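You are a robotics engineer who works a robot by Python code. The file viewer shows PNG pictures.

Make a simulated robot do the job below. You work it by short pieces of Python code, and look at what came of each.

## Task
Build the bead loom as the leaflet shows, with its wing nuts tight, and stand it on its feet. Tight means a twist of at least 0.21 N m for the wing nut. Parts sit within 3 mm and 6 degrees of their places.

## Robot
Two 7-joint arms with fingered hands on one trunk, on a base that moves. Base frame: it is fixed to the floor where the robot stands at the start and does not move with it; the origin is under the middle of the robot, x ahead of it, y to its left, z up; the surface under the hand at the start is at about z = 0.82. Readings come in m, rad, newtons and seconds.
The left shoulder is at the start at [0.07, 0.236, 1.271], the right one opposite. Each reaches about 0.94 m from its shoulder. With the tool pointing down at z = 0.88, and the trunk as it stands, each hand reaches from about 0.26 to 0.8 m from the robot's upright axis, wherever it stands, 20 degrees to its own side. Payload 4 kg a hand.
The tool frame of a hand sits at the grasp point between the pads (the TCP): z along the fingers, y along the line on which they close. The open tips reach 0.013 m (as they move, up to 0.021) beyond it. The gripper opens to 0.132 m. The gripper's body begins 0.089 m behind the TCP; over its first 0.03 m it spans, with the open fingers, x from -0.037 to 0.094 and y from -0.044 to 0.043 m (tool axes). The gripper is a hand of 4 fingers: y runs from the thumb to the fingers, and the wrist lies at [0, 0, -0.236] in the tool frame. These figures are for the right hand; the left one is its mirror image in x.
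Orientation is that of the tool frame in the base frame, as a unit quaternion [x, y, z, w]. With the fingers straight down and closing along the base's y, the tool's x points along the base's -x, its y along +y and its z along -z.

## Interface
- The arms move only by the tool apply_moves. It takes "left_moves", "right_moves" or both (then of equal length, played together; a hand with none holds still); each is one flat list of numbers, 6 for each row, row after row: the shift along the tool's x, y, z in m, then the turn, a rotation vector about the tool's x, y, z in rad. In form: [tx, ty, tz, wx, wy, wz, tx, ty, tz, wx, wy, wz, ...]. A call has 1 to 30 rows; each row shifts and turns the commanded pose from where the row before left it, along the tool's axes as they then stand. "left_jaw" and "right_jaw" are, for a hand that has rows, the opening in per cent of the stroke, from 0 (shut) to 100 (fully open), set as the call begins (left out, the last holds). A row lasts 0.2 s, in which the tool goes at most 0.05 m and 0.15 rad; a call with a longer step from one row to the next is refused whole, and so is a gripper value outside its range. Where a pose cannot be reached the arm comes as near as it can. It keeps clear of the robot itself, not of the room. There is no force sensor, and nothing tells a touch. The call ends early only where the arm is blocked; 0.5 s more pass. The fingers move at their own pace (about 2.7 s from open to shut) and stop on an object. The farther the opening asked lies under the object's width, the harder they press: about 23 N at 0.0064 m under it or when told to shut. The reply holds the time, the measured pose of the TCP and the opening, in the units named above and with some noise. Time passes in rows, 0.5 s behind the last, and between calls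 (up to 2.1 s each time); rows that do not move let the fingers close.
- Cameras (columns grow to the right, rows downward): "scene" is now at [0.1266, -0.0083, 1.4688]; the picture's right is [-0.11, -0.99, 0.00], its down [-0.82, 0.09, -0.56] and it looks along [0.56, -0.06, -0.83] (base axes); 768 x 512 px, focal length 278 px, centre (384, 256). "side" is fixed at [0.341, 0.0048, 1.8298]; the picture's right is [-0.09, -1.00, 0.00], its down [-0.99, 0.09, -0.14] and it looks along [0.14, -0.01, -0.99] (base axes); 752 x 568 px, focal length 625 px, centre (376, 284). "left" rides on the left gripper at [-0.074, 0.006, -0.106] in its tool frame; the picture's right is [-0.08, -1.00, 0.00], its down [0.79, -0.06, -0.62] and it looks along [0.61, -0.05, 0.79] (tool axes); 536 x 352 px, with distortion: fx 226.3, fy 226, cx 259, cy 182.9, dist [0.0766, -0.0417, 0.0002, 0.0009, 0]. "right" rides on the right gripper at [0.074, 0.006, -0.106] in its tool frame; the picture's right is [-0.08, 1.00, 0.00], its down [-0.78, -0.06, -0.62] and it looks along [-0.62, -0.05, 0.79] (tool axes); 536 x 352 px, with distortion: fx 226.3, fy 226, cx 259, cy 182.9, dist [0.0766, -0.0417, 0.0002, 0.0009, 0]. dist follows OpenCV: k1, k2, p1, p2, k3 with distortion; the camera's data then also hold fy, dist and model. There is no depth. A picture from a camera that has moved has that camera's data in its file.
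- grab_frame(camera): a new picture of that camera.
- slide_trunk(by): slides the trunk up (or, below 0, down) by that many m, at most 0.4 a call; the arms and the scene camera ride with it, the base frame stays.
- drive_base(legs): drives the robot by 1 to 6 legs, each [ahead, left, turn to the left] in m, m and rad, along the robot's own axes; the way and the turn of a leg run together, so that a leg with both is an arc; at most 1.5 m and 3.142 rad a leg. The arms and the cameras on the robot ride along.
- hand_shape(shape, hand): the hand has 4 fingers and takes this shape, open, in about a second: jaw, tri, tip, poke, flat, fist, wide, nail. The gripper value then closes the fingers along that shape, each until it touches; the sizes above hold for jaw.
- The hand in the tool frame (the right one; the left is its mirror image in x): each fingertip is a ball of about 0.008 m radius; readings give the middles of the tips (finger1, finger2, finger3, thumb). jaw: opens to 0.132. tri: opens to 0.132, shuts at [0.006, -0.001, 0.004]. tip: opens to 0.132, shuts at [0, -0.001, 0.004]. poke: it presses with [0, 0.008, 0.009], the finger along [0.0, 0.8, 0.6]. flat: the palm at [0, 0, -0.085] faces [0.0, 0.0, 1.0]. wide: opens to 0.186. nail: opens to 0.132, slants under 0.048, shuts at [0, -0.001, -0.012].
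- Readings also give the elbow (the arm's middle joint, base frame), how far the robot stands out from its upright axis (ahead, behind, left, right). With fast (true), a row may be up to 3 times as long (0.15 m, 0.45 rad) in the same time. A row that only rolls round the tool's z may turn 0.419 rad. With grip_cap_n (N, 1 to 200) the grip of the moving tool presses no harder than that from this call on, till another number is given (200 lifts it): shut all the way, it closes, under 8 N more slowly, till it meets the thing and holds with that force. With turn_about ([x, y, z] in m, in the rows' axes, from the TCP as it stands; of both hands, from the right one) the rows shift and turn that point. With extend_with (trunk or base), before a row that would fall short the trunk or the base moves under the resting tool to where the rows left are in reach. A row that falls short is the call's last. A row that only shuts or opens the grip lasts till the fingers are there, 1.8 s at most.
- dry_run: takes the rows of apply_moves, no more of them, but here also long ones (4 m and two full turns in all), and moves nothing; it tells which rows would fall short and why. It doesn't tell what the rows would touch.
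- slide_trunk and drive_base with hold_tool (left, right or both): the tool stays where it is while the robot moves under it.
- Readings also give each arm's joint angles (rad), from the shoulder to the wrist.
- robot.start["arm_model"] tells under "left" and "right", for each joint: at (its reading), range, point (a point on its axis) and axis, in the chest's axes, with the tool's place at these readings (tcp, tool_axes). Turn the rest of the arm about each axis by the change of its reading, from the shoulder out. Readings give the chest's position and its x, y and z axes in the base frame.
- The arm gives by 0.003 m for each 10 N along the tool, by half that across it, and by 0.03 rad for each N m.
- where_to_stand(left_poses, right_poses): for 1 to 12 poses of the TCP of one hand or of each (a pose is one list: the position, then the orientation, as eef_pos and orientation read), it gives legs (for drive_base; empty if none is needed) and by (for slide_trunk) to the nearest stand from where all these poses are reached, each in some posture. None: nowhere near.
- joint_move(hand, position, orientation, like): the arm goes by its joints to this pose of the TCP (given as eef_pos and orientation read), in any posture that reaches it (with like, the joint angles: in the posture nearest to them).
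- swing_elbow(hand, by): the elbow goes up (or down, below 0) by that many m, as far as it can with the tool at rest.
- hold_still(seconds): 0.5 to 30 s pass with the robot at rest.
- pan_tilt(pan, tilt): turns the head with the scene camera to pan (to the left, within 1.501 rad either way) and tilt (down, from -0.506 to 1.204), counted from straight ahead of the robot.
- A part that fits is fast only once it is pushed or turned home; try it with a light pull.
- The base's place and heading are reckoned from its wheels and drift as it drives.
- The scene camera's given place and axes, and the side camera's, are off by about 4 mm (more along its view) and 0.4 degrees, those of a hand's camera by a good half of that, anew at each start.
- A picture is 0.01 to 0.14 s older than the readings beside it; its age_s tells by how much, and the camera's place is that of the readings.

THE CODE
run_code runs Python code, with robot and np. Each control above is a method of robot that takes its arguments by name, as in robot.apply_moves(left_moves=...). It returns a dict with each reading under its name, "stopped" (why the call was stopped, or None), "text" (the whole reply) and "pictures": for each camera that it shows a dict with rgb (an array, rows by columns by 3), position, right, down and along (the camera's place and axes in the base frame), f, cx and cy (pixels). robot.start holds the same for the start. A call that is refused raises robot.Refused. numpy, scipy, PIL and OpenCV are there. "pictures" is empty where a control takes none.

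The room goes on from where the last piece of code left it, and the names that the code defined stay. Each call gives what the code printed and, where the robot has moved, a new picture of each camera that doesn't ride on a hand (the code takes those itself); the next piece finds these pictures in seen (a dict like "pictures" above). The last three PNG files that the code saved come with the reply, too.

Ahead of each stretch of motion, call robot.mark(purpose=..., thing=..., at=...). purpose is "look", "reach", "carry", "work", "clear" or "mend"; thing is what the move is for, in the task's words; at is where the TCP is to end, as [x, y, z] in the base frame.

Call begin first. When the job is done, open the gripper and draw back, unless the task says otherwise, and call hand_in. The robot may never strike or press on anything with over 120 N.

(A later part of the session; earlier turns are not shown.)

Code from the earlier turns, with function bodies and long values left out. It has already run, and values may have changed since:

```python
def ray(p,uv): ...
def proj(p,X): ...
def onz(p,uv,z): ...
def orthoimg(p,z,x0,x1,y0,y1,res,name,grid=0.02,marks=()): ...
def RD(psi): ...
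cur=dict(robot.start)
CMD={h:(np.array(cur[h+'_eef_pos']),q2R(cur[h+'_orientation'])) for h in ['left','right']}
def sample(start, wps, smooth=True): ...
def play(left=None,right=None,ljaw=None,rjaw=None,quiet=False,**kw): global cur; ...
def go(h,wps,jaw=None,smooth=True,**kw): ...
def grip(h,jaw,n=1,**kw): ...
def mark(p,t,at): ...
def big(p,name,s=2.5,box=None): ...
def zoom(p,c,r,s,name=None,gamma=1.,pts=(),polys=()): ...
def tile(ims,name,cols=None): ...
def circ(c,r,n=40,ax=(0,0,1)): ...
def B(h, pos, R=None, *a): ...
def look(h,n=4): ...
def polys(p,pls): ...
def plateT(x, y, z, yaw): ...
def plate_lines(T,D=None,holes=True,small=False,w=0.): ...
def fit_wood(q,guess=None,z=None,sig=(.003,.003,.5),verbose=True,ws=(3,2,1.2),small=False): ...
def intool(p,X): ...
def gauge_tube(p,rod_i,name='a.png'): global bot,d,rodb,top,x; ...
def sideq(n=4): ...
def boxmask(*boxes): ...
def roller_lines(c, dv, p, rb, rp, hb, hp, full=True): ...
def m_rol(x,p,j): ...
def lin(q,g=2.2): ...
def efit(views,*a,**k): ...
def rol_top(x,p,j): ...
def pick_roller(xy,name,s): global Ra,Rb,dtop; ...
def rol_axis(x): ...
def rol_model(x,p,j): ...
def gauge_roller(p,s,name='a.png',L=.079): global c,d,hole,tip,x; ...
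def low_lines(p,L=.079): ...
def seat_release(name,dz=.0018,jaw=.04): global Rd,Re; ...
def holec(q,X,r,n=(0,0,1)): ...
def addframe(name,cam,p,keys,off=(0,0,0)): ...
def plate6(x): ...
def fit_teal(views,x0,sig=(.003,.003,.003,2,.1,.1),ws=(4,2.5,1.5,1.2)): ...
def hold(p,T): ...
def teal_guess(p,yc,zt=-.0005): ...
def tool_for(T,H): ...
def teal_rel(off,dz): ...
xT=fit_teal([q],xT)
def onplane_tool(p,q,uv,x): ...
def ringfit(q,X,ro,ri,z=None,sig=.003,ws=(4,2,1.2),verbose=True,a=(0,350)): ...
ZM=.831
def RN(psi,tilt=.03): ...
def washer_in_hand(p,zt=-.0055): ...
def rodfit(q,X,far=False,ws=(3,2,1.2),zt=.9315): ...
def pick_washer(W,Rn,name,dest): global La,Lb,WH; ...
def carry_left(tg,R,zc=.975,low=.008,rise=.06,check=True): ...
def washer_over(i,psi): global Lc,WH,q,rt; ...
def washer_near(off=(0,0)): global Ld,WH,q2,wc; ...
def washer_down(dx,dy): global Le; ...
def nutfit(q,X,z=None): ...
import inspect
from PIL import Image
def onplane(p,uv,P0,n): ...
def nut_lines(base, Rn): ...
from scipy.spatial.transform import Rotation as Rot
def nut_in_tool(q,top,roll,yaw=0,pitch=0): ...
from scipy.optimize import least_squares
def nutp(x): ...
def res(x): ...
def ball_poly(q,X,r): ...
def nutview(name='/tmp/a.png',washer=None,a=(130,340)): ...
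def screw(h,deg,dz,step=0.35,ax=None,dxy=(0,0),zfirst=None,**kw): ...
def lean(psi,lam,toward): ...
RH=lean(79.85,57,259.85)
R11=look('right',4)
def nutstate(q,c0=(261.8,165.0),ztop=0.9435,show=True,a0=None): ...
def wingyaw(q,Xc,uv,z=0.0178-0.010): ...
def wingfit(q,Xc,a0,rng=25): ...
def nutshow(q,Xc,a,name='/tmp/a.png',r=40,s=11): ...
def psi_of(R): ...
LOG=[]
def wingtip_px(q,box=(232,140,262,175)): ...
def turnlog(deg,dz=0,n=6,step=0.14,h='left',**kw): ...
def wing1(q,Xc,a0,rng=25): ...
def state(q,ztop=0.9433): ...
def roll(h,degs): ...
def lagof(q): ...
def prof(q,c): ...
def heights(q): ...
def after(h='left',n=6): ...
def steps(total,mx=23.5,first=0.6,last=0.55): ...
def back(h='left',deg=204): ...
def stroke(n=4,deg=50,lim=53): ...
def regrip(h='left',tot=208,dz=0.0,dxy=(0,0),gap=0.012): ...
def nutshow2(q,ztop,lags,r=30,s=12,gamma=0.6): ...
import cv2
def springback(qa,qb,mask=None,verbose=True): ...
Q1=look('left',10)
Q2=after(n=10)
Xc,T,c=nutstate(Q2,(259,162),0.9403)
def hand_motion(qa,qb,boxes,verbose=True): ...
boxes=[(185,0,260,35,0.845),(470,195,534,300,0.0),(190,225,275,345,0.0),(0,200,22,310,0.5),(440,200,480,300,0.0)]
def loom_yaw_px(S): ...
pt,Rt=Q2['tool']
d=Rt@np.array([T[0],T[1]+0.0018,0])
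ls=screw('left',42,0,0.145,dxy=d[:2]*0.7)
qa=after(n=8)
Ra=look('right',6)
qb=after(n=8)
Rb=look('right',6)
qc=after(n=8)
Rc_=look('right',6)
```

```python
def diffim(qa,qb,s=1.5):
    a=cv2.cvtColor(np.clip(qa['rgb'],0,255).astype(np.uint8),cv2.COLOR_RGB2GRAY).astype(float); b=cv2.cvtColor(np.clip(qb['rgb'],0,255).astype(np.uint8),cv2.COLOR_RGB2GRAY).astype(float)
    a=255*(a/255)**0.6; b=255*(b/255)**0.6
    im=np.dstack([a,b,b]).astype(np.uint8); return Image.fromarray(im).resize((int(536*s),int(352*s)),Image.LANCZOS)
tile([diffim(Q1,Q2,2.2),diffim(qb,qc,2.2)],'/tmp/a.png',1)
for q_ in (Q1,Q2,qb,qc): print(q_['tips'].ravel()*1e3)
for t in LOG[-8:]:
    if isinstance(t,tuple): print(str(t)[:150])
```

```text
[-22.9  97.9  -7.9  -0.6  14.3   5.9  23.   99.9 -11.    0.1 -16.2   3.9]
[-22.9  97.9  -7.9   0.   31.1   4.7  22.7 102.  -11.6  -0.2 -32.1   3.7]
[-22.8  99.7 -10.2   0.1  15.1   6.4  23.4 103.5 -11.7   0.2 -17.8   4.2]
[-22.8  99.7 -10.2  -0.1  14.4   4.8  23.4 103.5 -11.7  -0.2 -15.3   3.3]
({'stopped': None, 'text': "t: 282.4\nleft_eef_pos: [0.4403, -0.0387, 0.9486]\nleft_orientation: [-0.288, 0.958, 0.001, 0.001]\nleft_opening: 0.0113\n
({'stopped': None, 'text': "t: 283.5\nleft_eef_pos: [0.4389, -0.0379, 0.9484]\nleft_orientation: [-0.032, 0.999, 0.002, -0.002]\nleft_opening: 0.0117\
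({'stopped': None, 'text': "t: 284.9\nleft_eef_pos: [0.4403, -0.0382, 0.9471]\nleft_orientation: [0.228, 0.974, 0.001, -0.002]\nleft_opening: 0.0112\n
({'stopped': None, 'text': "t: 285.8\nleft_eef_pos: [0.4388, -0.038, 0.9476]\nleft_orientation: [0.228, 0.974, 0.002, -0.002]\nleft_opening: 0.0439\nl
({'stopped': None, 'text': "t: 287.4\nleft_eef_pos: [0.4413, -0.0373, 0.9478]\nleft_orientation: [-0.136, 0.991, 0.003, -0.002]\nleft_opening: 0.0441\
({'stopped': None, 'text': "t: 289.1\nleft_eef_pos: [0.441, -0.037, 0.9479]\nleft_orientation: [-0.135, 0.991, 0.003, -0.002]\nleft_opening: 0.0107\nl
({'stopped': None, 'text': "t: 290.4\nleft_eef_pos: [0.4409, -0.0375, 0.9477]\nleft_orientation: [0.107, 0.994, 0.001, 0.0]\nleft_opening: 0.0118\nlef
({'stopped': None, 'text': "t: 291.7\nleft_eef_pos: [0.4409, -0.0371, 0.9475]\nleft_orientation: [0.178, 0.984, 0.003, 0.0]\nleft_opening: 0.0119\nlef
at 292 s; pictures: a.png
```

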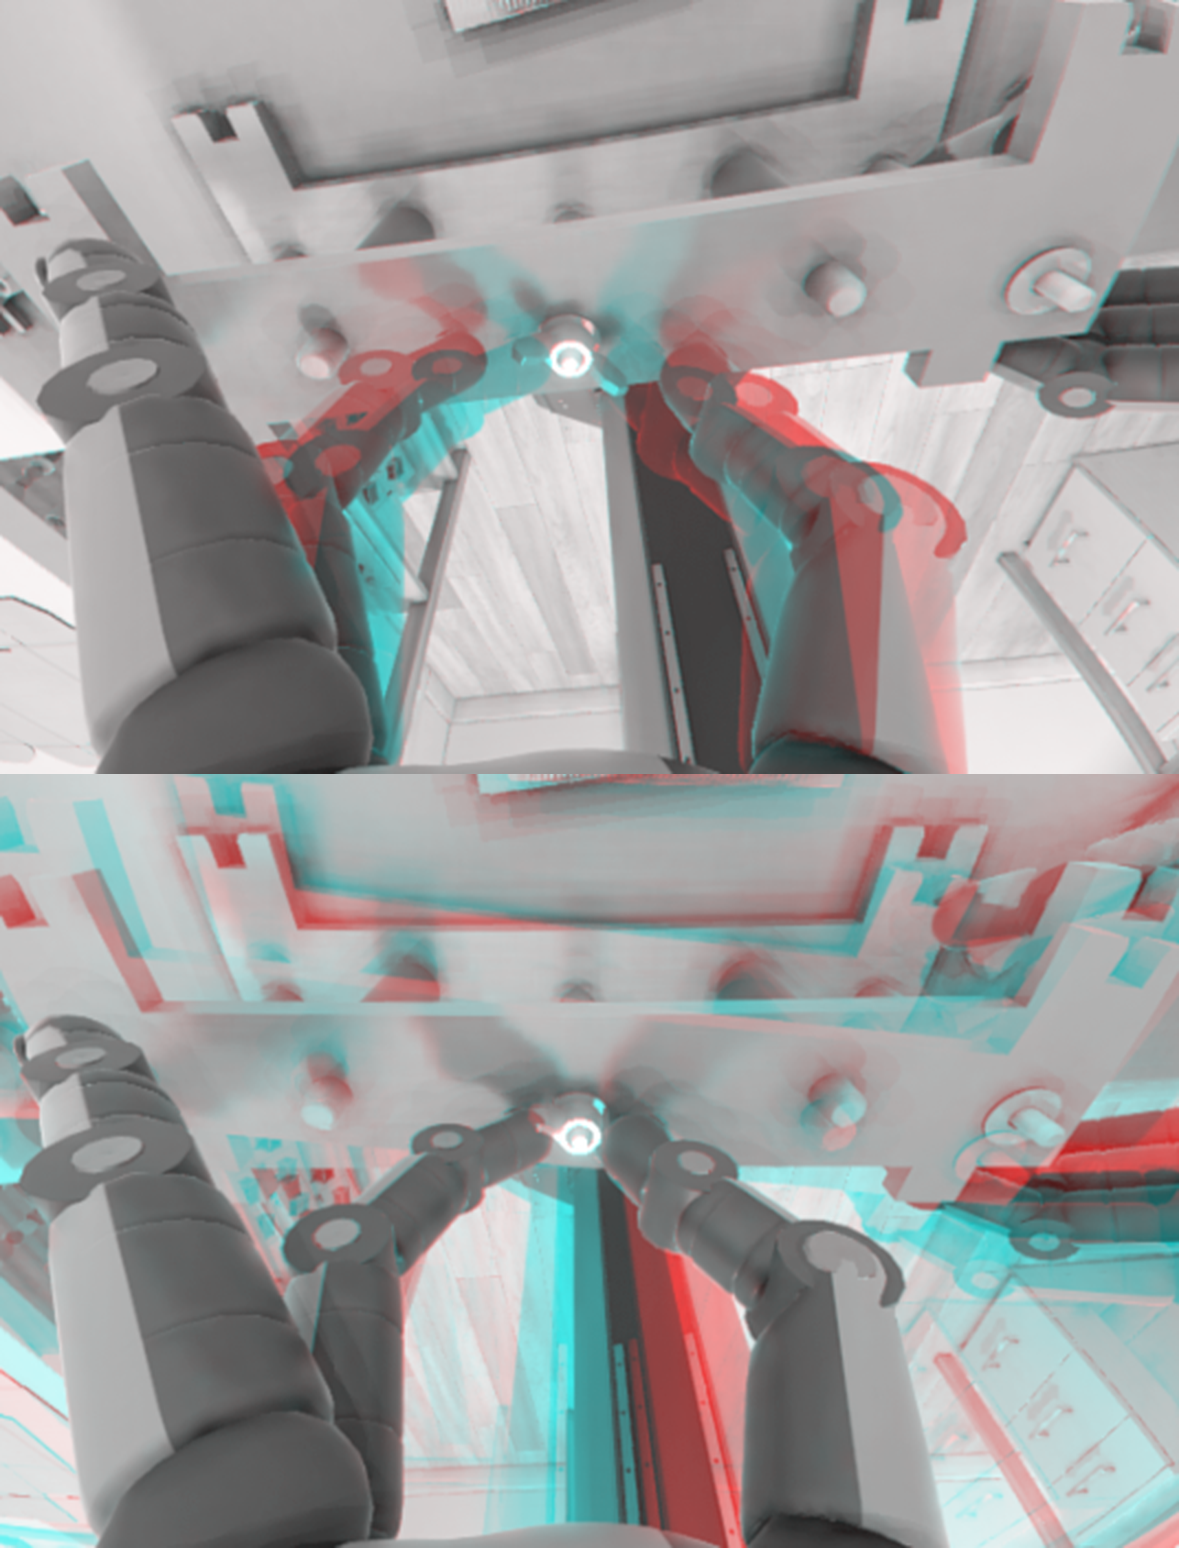

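```python
mark('look','wing nut (gauge the twist)',CMD['left'][0]-[0,0,0.008])
r=play(left=screw('left',16,-0.008,0.07),ljaw=0.044)
qd=after(n=8)
print(cur['text'][:400])
zoom(qd,(260,165),80,6,'/tmp/a.png',gamma=0.7)
```

```text
left t=293.0 pos [ 0.44   -0.0371  0.9425] err mm [ 0.  -0.8  2.9] rot mrad [-2.2  2.8 -1.7] open 0.0455 q [2.049, -0.021, -2.162, 1.838, -0.876, 0.316, -1.395]
  psi cmd -4.5 rot err [-1.8  3.  -0.6] pos err [0.5 0.4 1.5] tips [  0.8  30.1   4.7   0.2 -32.2   2.8]
t: 293.0
left_eef_pos: [0.44, -0.0371, 0.9425]
left_orientation: [0.04, 0.999, -0.001, -0.002]
left_opening: 0.0455
left_shape: tip
left_fingertips: [[-0.0228, 0.0997, -0.0102], [0.0008, 0.0301, 0.0047], [0.0234, 0.1035, -0.0117], [0.0002, -0.0322, 0.0028]]
left_joint angles: [2.049, -0.021, -2.162, 1.838, -0.876, 0.316, -1.395]
left_elbow: [0.3856, 0.2027, 1.4142]
right_eef_pos: [0.4123, -0.1585,
at 293 s; pictures: scene, side, a.png
```

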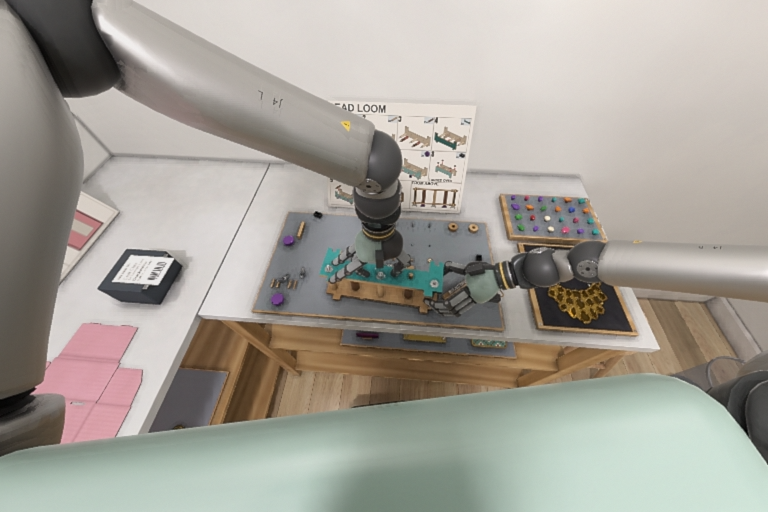

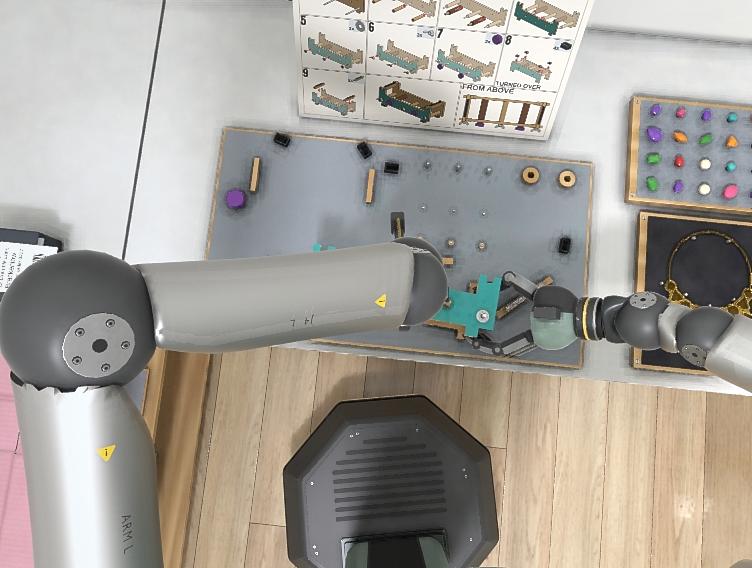

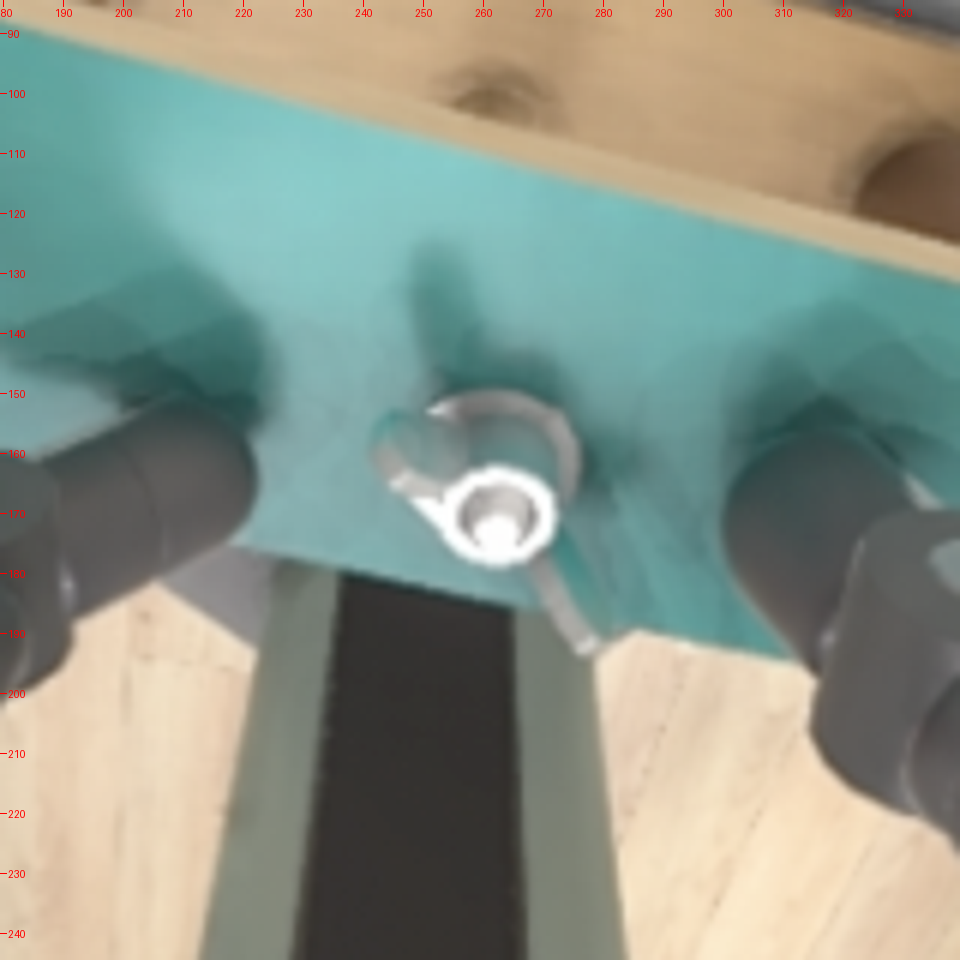

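```python
Xc,T,c=nutstate(qd,(262.3,170.5),0.9403); a=wingfit(qd,Xc,42,25); print('wing',a)
pt,Rt=qd['tool']; p0,R0=CMD['left']
W=Xc+0.0127*np.array([np.cos(np.radians(a)),np.sin(np.radians(a)),0])
ftip=pt+Rt@np.array([0.0003,0.0301-0.0006,0.0047])
d=W-ftip; d[2]=0; print(d)
up=np.array([p0[0],p0[1],0.960])
hov=np.array([p0[0]+d[0],p0[1]+d[1],0.9645])
r=go('left',[(up,None,0.012),(hov,None,0.012)])
qe=after(n=8)
r=go('left',[(hov-[0,0,0.010],None,0.0025)])
qf=after(n=8)
tile([zoom(qe,(235,160),50,7,gamma=0.7),zoom(qf,(235,160),50,7,gamma=0.7)],'/tmp/a.png',2)
for q_ in (qe,qf): print(q_['tool'][0],q_['raw'][0] if isinstance(q_['raw'],tuple) else None)
```

```text
ring px [262.44 170.58] r 9.61 world [ 0.4399 -0.0377  0.9403] tool mm [ 0.43 -1.79  0.77] | hand rot err mrad [-1.8  3.  -0.6] pos err [0.5 0.4 1.5] tips [  0.8  30.1   4.7   0.2 -32.2   2.8]
wing 42.5
[ 0.0068 -0.0226  0.    ]
left t=296.9 pos [ 0.4464 -0.0602  0.9645] err mm [-0.4 -1.3 -0. ] rot mrad [-0.1  4.7 -3.7] open 0.0452 q [2.077, -0.063, -2.122, 1.772, -0.906, 0.387, -1.398]
  psi cmd -4.5 rot err [ 1.   4.  -3.4] pos err [ 0.1 -0.1  0.2] tips [  0.8  30.1   4.7   0.2 -32.2   2.8]
left t=298.3 pos [ 0.4467 -0.0608  0.9578] err mm [-0.1 -1.9  3.3] rot mrad [ 5.6 -1.5  0.3] open 0.0442 q [2.063, -0.073, -2.131, 1.763, -0.904, 0.379, -1.4]
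  psi cmd -4.5 rot err [ 5.3  0.7 -0.5] pos err [ 0.4 -0.3  1.9] tips [  0.2  27.8   3.9   0.2 -32.2   2.8]
[ 0.4469 -0.0591  0.9647] [ 0.4468 -0.0583  0.9649]
[ 0.4471 -0.0593  0.9564] [ 0.4474 -0.058   0.957 ]
at 298 s; pictures: scene, side, a.png
```

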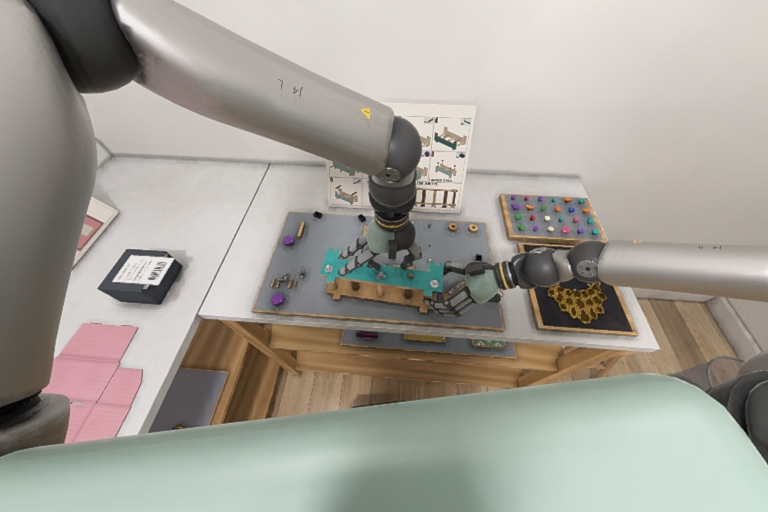

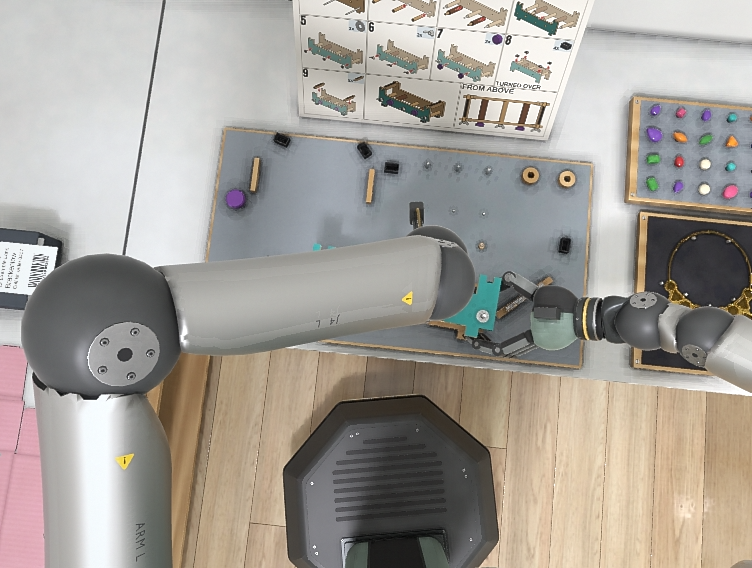

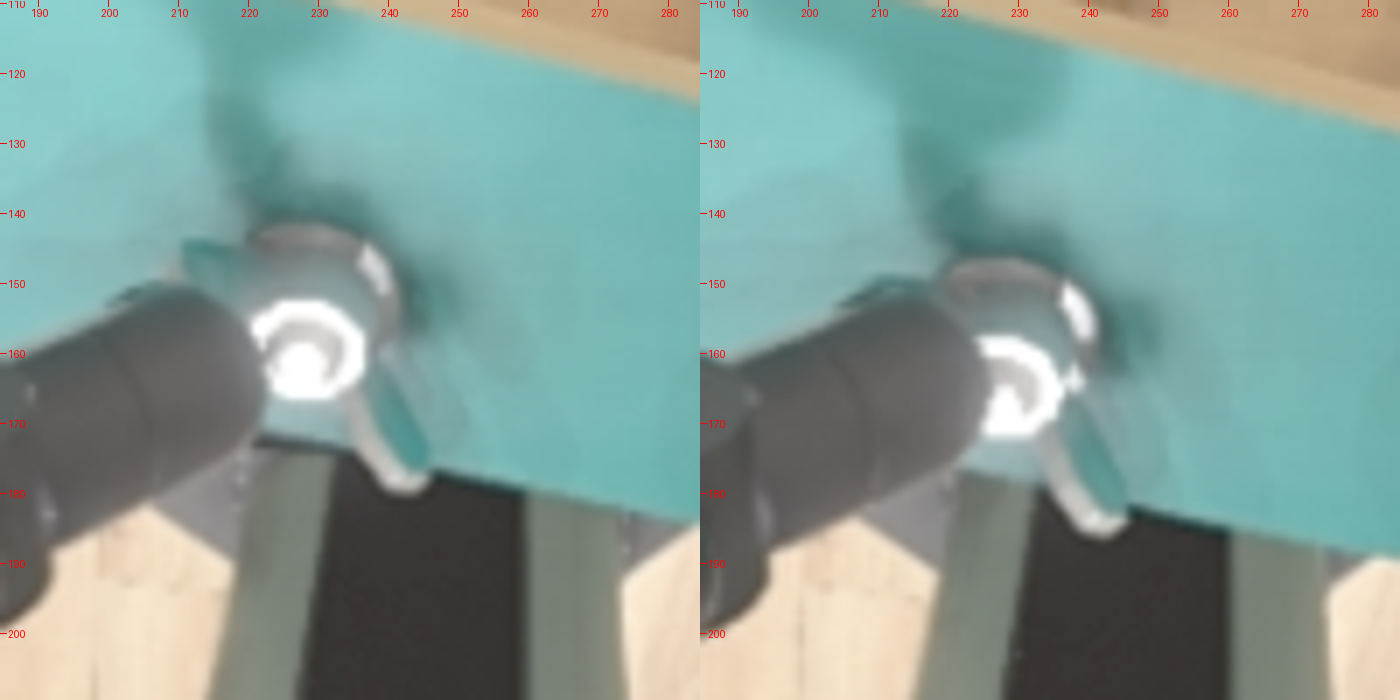

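```python
NBt=np.array([0.5220,0.1652,0.841]); psi=85.3
R1=RD(psi)
hov=np.array([NBt[0],NBt[1],0.868])
p0,R0=CMD['left']
wps=[(p0+[0.004,0.008,0.028],RD(0),0.02,0.14),(np.array([0.505,0.135,0.985]),RD(65),0.04,0.145),(np.array([0.520,0.163,0.93]),RD(82),0.035,0.14),B('left',hov,R1,0.022,0.14)]
mark('reach','wing nut',[NBt[0],NBt[1],0.848])
ls=sample(CMD['left'],wps)
r=play(left=ls,right=[CMD['right']]*len(ls),ljaw=0.044,rjaw=0.008)
L60=look('left',4)
big(L60,'/tmp/b.png',2)
zoom(L60,(262,155),55,8,'/tmp/a.png',gamma=0.8)
```

```text
left t=302.1 pos [0.5204 0.1646 0.8691] err mm [-0.9  0.2  1. ] rot mrad [-3.2 -0.5 -1.6] open 0.0442 q [1.799, 0.48, -2.201, 1.751, -1.019, 0.108, -0.415]
right t=302.1 pos [ 0.4125 -0.1587  0.8829] err mm [-1.5  0.6  0.9] rot mrad [-0.1 -2.9 -3.8] open 0.0072 q [1.422, 1.293, -2.152, 2.065, -0.197, 0.337, -0.742]
at 302 s; pictures: scene, side, b.png, a.png
```

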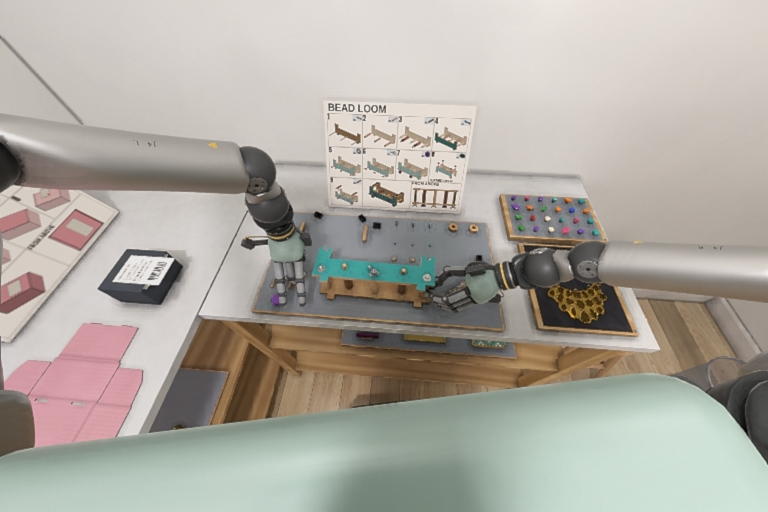

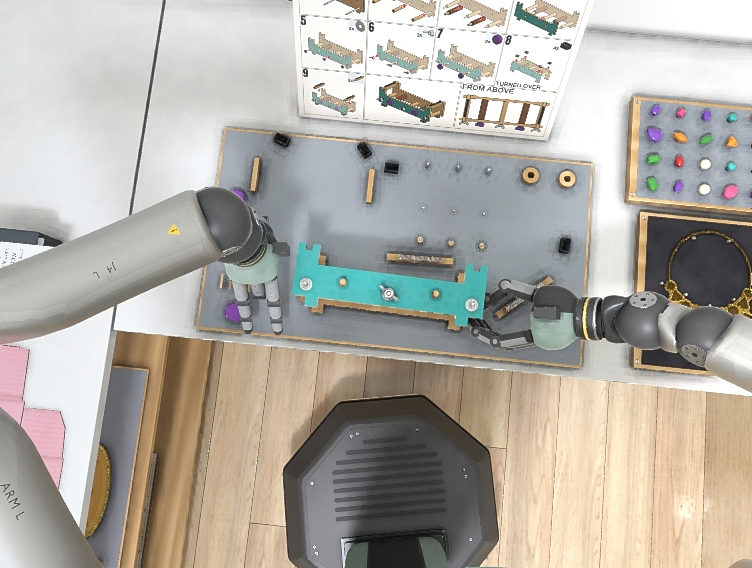

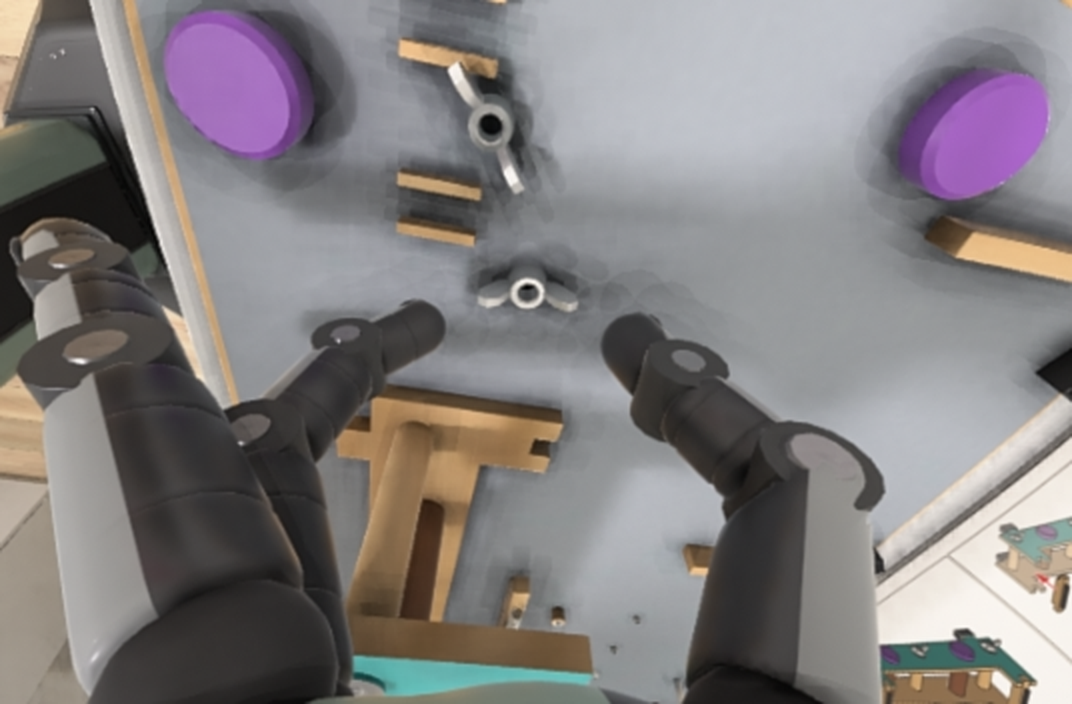

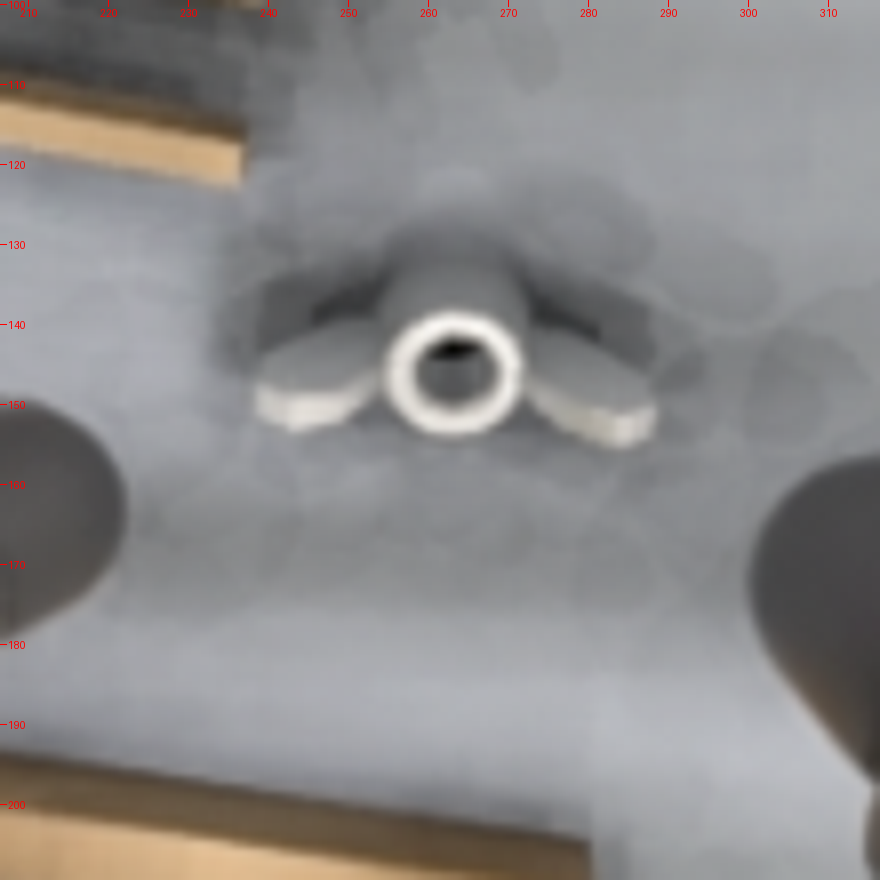

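```python
R13=look('right',4); print(R13['tips'])
S=sideq()
zoom(R13,(260,150),110,4,'/tmp/a.png')
orthoimg(S,0.93,0.32,0.60,-0.32,0.20,0.0004,'/tmp/b.png')
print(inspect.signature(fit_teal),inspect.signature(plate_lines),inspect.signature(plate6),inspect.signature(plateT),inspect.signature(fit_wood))
```

```text
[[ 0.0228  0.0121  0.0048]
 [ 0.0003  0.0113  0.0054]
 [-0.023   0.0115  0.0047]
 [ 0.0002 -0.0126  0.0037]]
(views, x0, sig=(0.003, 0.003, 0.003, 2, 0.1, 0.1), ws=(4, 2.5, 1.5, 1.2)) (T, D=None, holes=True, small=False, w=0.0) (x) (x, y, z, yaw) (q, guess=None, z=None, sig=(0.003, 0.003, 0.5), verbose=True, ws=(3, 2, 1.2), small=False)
at 302 s; pictures: a.png, b.png
```

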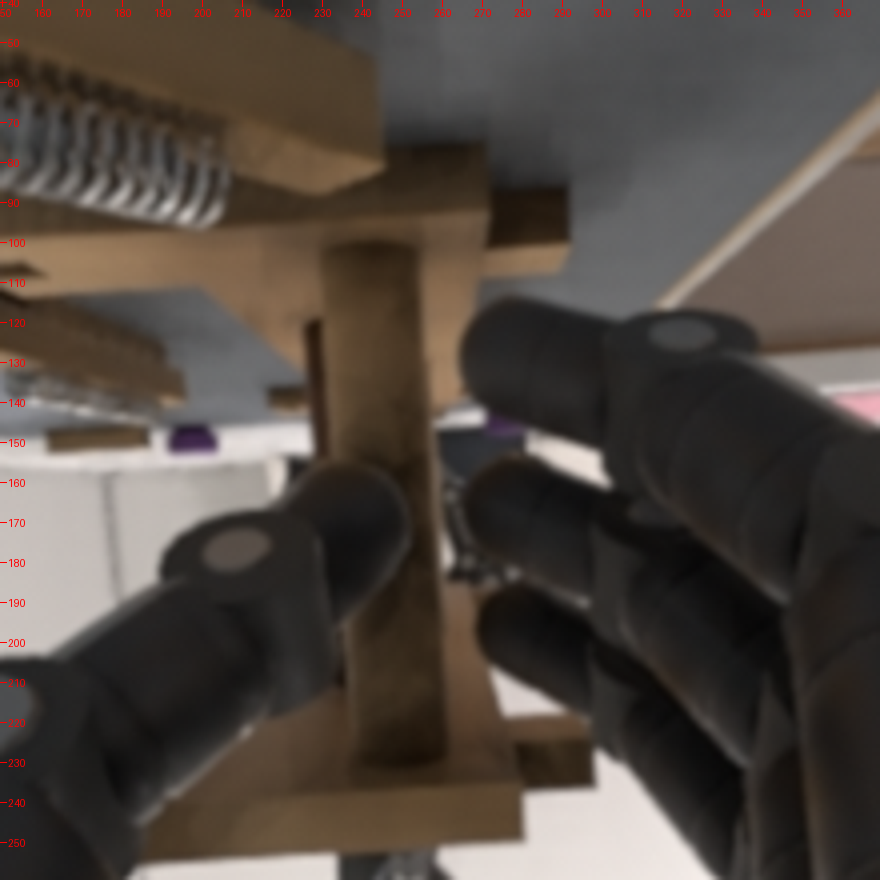

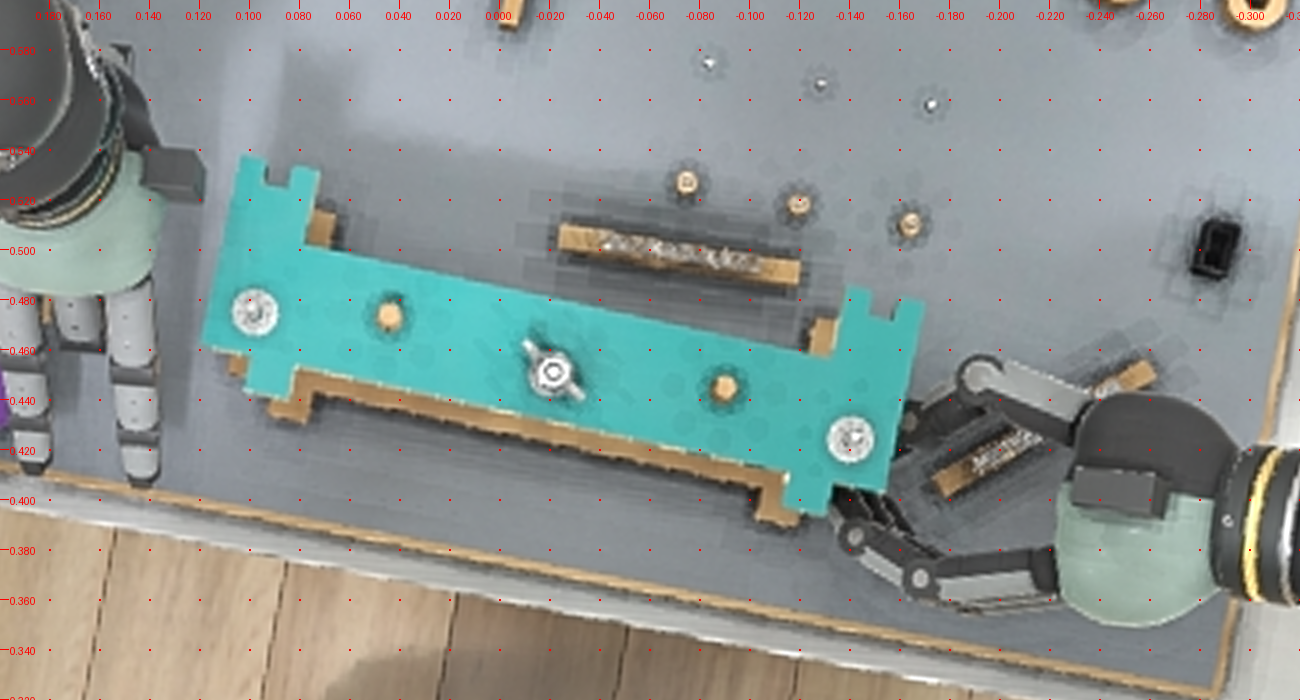

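```python
def teal_pose(S,guess):
    x=fit_teal([S],np.array(guess)); return x
try:
    print(xT)
    xx=fit_teal([S],np.array([0.4505,-0.0215,xT[2],-12.0,0,0])); print(xx)
except Exception as e: print('err',e)
b=onz(R13,(242.3,101.8),0.841); t=onz(R13,(249,228),0.921); print(b,t)
f=nutfit(L60,NBt); Tn=intool(L60,f[0]); print(Tn)
a=onz(L60,(244,150.5),ZM+0.018); b_=onz(L60,(283,152.8),ZM+0.018); print(intool(L60,a),intool(L60,b_))
```

```text
[  0.4352  -0.0367   0.9314 -10.2236  -0.0787  -0.0072]
efit [  0.4494  -0.0209   0.9324 -11.9705   0.0558   0.0293] sd [ 0.11  0.16  0.6  62.14 13.36  8.31] rms px 0.34
[  0.4494  -0.0209   0.9324 -11.9705   0.0558   0.0293]
[ 0.4242 -0.1455  0.841 ] [ 0.4255 -0.1452  0.921 ]
efit [0.5237 0.1652 0.0055 0.0037] sd [0.06 0.06 0.05 0.07] rms px 0.11
[-0.0006 -0.0026  0.0275]
[-0.0011  0.0099  0.0194] [-0.0013 -0.0149  0.0195]
at 302 s; pictures: none, as the robot has not moved
```

```python
pt,Rt=L60['tool']; p0,R0=CMD['left']
d=Rt@np.array([-0.0008,-0.001,0])+np.array([0,0,0.8478-pt[2]])
SP=np.array([0.4256,-0.1386,0.880]); tgR=SP-RH@np.array([0,-0.001,0.004])
ls=sample(CMD['left'],[(p0+d,None,0.005)])
pr,Rr=CMD['right']; tR=B('right',tgR,RH)[0]
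n=len(ls); w=np.clip((np.arange(1,n+1)-1.5)/(n-1.5),0,1)
rs=[(pr+(tR-pr)*s,Rr) for s in w]
mark('reach','wing nut',p0+d)
r=play(left=ls,right=rs,ljaw=0.040,rjaw=0.040)
L61=look('left',3); f=nutfit(L61,NBt+[0.0015,0,0]); print(intool(L61,f[0]),L61['tool'][0])
R14=look('right',3)
tile([zoom(L61,(262,166),60,6,gamma=0.8),zoom(R14,(260,150),90,4)],'/tmp/a.png',2)
```

```text
left t=303.8 pos [0.5225 0.166  0.8479] err mm [0.1 0.8 0.5] rot mrad [-1.7  0.8 -1.6] open 0.0387 q [1.758, 0.468, -2.213, 1.716, -0.997, 0.087, -0.433]
right t=303.8 pos [ 0.4242 -0.143   0.8825] err mm [-0.7 -1.2  0.5] rot mrad [-1.1 -0.5  0.6] open 0.0384 q [1.408, 1.236, -2.131, 2.049, -0.182, 0.309, -0.705]
efit [0.524  0.1652 0.0055 0.0037] sd [0.05 0.06 0.05 0.07] rms px 0.18
[ 0.0005 -0.001   0.0072] [0.523  0.1657 0.8482]
at 304 s; pictures: scene, side, a.png
```

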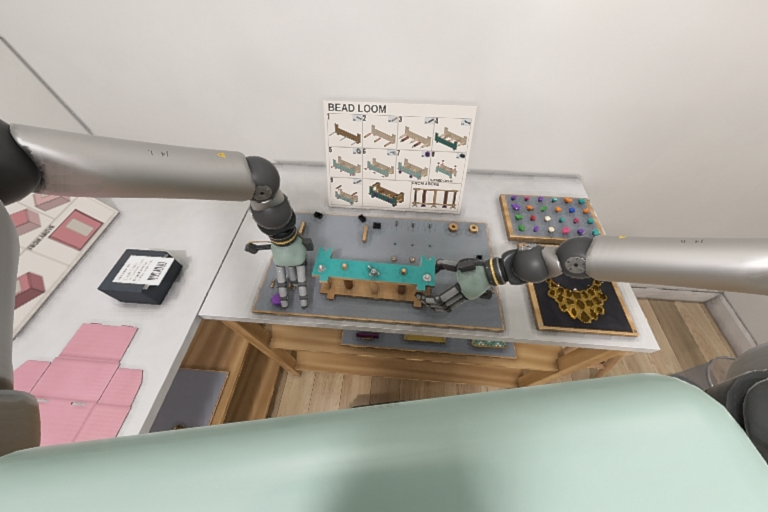

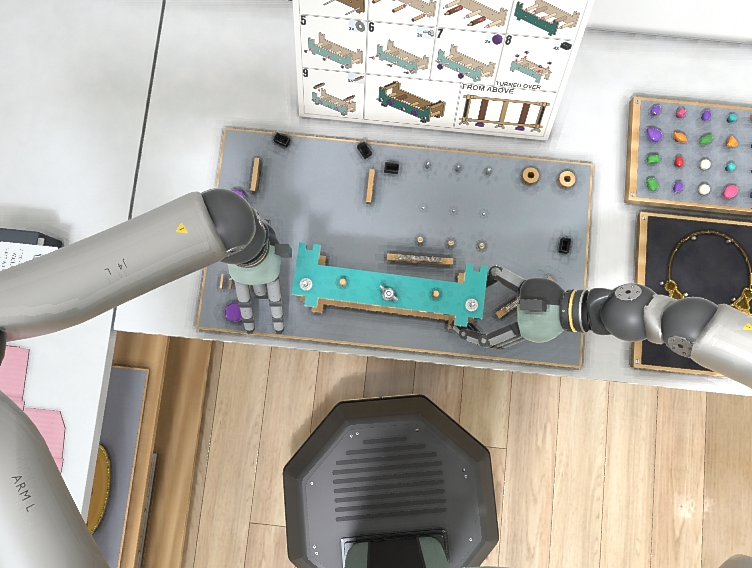

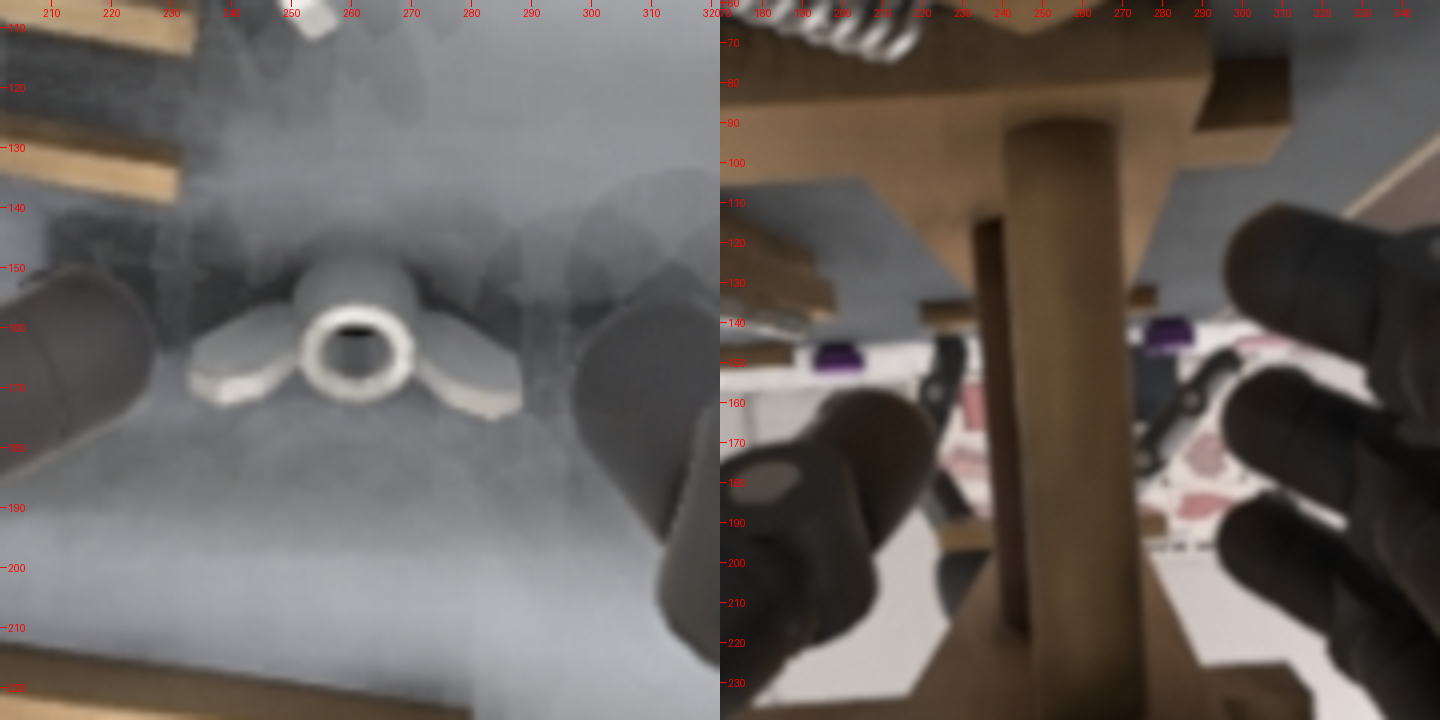

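```python
def spacer_from(q,uvb):
    b=onz(q,uvb,0.841); d=b-np.array(q['position']); d[2]=0; d/=np.linalg.norm(d); return b+0.008*d
for q_,uv in ((R11,(257,89.8)),(R14,(254.5,89.0))):
    s=spacer_from(q_,uv); pt,Rt=q_['tool']; u=np.array([0.2,0.98,0])
    print(s,[round(((pt+Rt@t)-s)@u*1e3,1) for t in q_['tips']],[round(((pt+Rt@t)-s)@np.array([0.98,-0.2,0])*1e3,1) for t in q_['tips']])
pt,Rt=R14['tool']
pls=[ball_poly(R14,pt+Rt@t,0.008) for t in R14['tips']]+[circ([0.4241,-0.1403,z],0.008) for z in (0.841,0.9215)]
zoom(R14,(260,165),90,5,'/tmp/a.png',gamma=0.6,polys=polys(R14,pls))
```

```text
[ 0.4124 -0.1584  0.841 ] [np.float64(-9.8), np.float64(3.5), np.float64(14.0), np.float64(1.4)] [np.float64(-10.3), np.float64(-14.2), np.float64(-7.7), np.float64(13.8)]
[ 0.4247 -0.1426  0.841 ] [np.float64(-8.9), np.float64(3.7), np.float64(16.5), np.float64(3.9)] [np.float64(-28.5), np.float64(-29.0), np.float64(-29.1), np.float64(28.7)]
at 304 s; pictures: a.png
```

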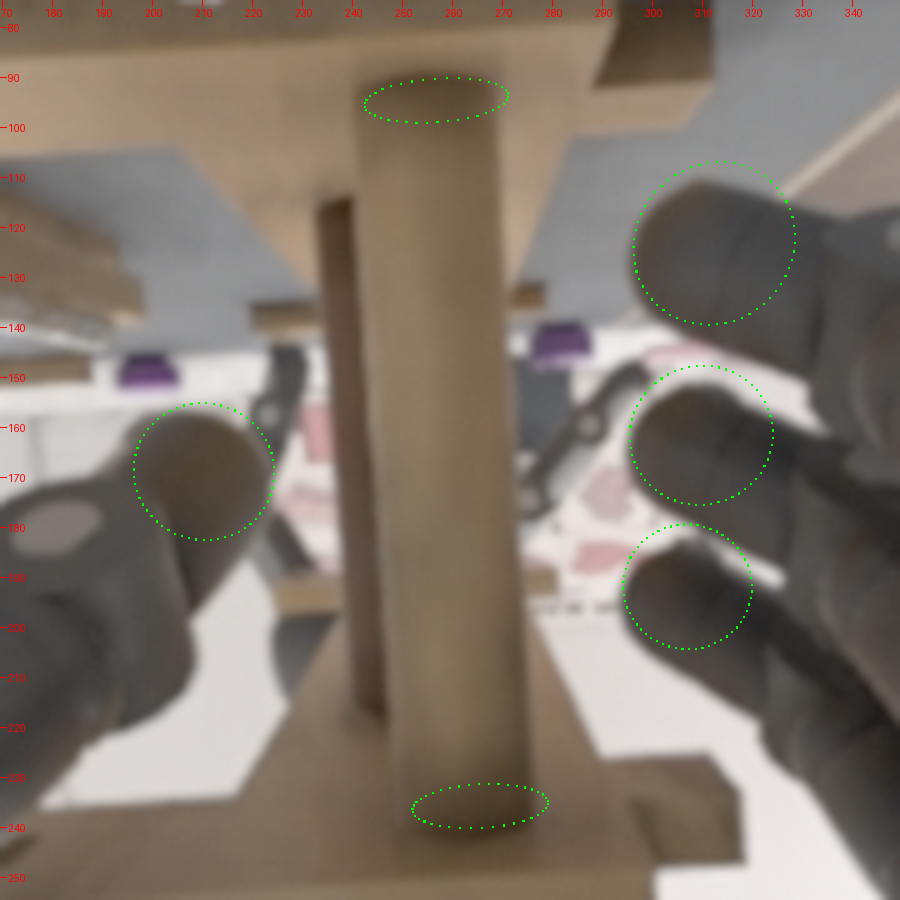

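```python
pr,Rr=CMD['right']
mark('reach','loom (end spacer, to steady it)',pr+[0.0015,0.003,0])
r=play(right=[(pr+[0.0015,0.003,0],Rr)]*2+[(pr+[0.0015,0.003,0],Rr)]*2,rjaw=0.008,grip_cap_n=18)
mark('reach','wing nut',CMD['left'][0])
r=grip('left',0.0,grip_cap_n=6)
L62=look('left',3); f=nutfit(L62,NBt+[0.0015,0,0]); NIN=intool(L62,f[0]); print(NIN,L62['tips'])
R15=look('right',3); print(R15['tips'])
tile([zoom(L62,(262,166),60,6,gamma=0.8),zoom(R15,(260,150),90,4,gamma=0.7)],'/tmp/a.png',2)
S=sideq(); xx=fit_teal([S],xx)
```

```text
right t=305.1 pos [ 0.4242 -0.1371  0.882 ] err mm [-2.2  1.7 -0. ] rot mrad [ 0.7 -1.2 -1.3] open 0.0109 q [1.405, 1.223, -2.128, 2.046, -0.176, 0.302, -0.698]
left t=306.4 pos [0.5225 0.1659 0.848 ] err mm [0.1 0.7 0.6] rot mrad [-1.7  0.8 -1.6] open 0.0278 q [1.758, 0.466, -2.213, 1.714, -0.997, 0.087, -0.433]
efit [0.524  0.1649 0.0055 0.0037] sd [0.06 0.06 0.05 0.07] rms px 0.20
[ 0.0008 -0.001   0.0074] [[-0.0233  0.0942 -0.0049]
 [-0.0002  0.0219  0.0048]
 [ 0.0229  0.0921 -0.0029]
 [ 0.     -0.0233  0.0035]]
[[ 0.023   0.0115  0.0048]
 [ 0.0008  0.012   0.0049]
 [-0.023   0.0098  0.0049]
 [-0.0002 -0.012   0.0038]]
efit [  0.4488  -0.0211   0.9323 -12.5148   0.051    0.0275] sd [ 0.11  0.16  0.6  62.99 13.74  8.36] rms px 0.37
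at 306 s; pictures: scene, side, a.png
```

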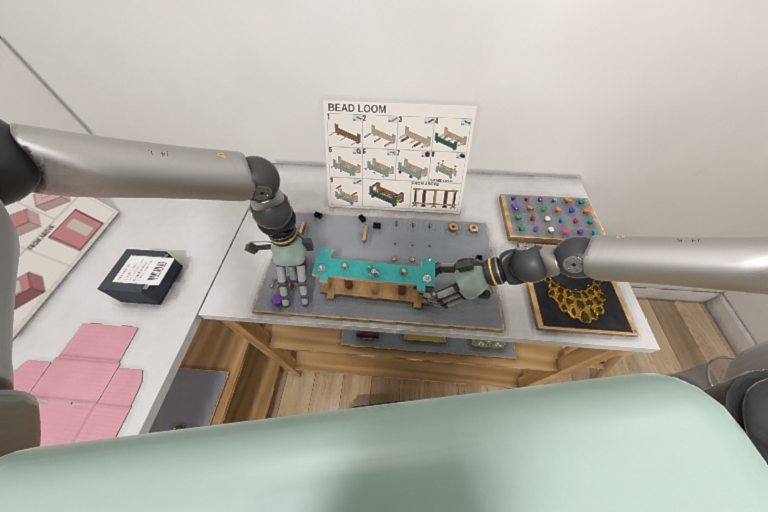

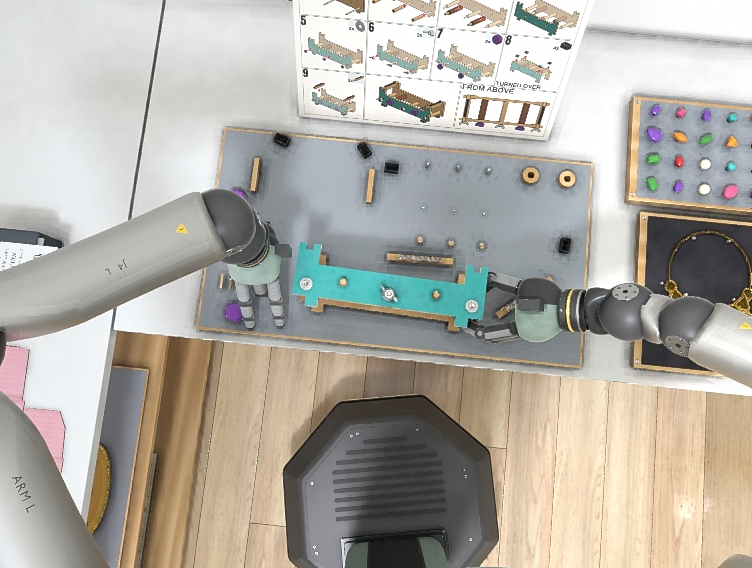

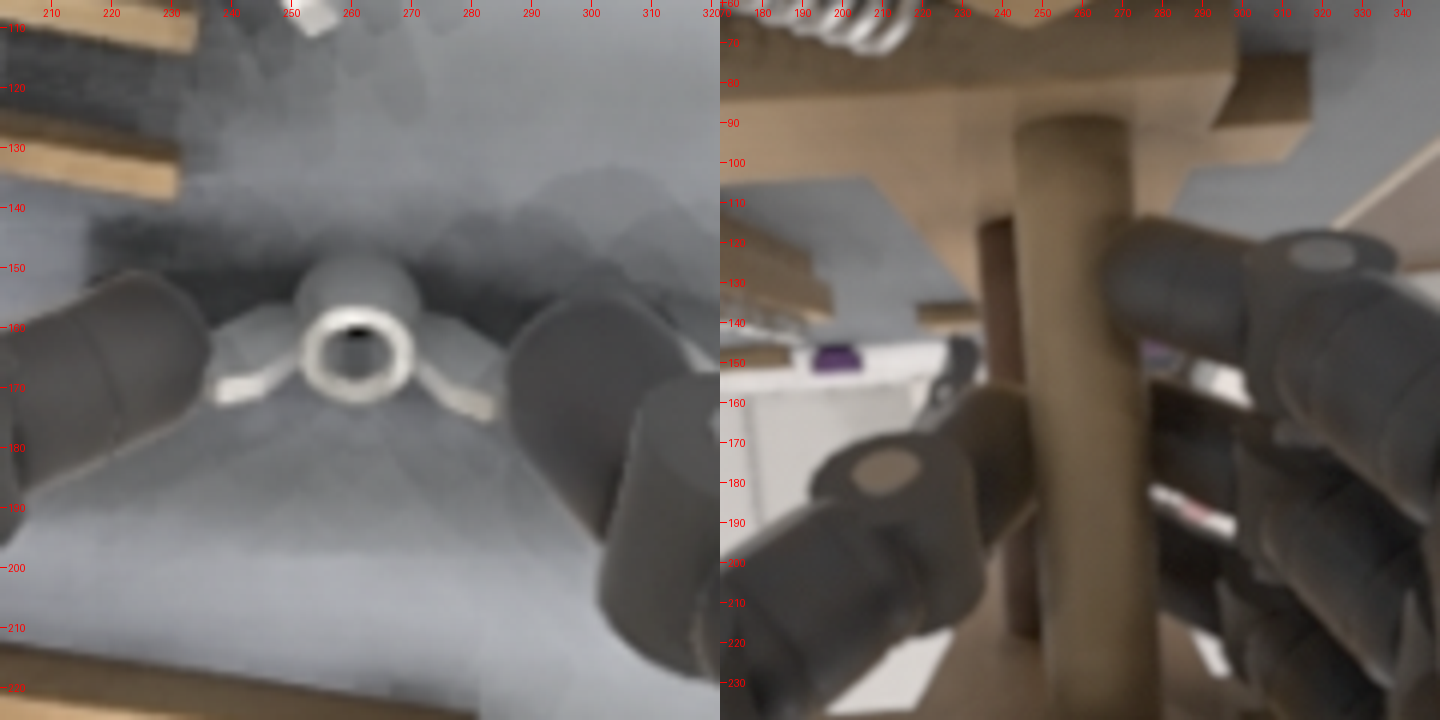

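```python
RL=np.array([0.475,0.098,0.974])
p0,R0=CMD['left']
R1=RD(245)
tg=RL-R1@np.array([NIN[0],NIN[1]+0.0019,0])
tgc=B('left',tg,RD(165))
mark('carry','wing nut',[tg[0],tg[1],0.951])
ls=sample(CMD['left'],[(p0+[0,0,0.012],None,0.006),(np.array([0.520,0.163,0.965]),None,0.03),(np.array([0.497,0.130,0.984]),RD(125),0.02,0.14),(tgc[0],tgc[1],0.015,0.14)])
R=ls[-1][1]
for dd in steps(80,mx=20):
    R=R@Rot.from_euler('z',-dd,degrees=True).as_matrix(); ls.append((ls[-1][0].copy(),R))
print(len(ls))
r=play(left=ls)
L63=look('left',4)
zoom(L63,(262,150),40,10,'/tmp/a.png',gamma=1.0)
```

```text
22
left t=311.3 pos [0.474  0.0955 0.9745] err mm [ 0.8 -1.3  0.4] rot mrad [ 2.2 -1.   8.6] open 0.0001 q [1.923, 0.435, -1.958, 1.948, -1.237, 0.204, 2.63]
at 311 s; pictures: scene, side, a.png
```

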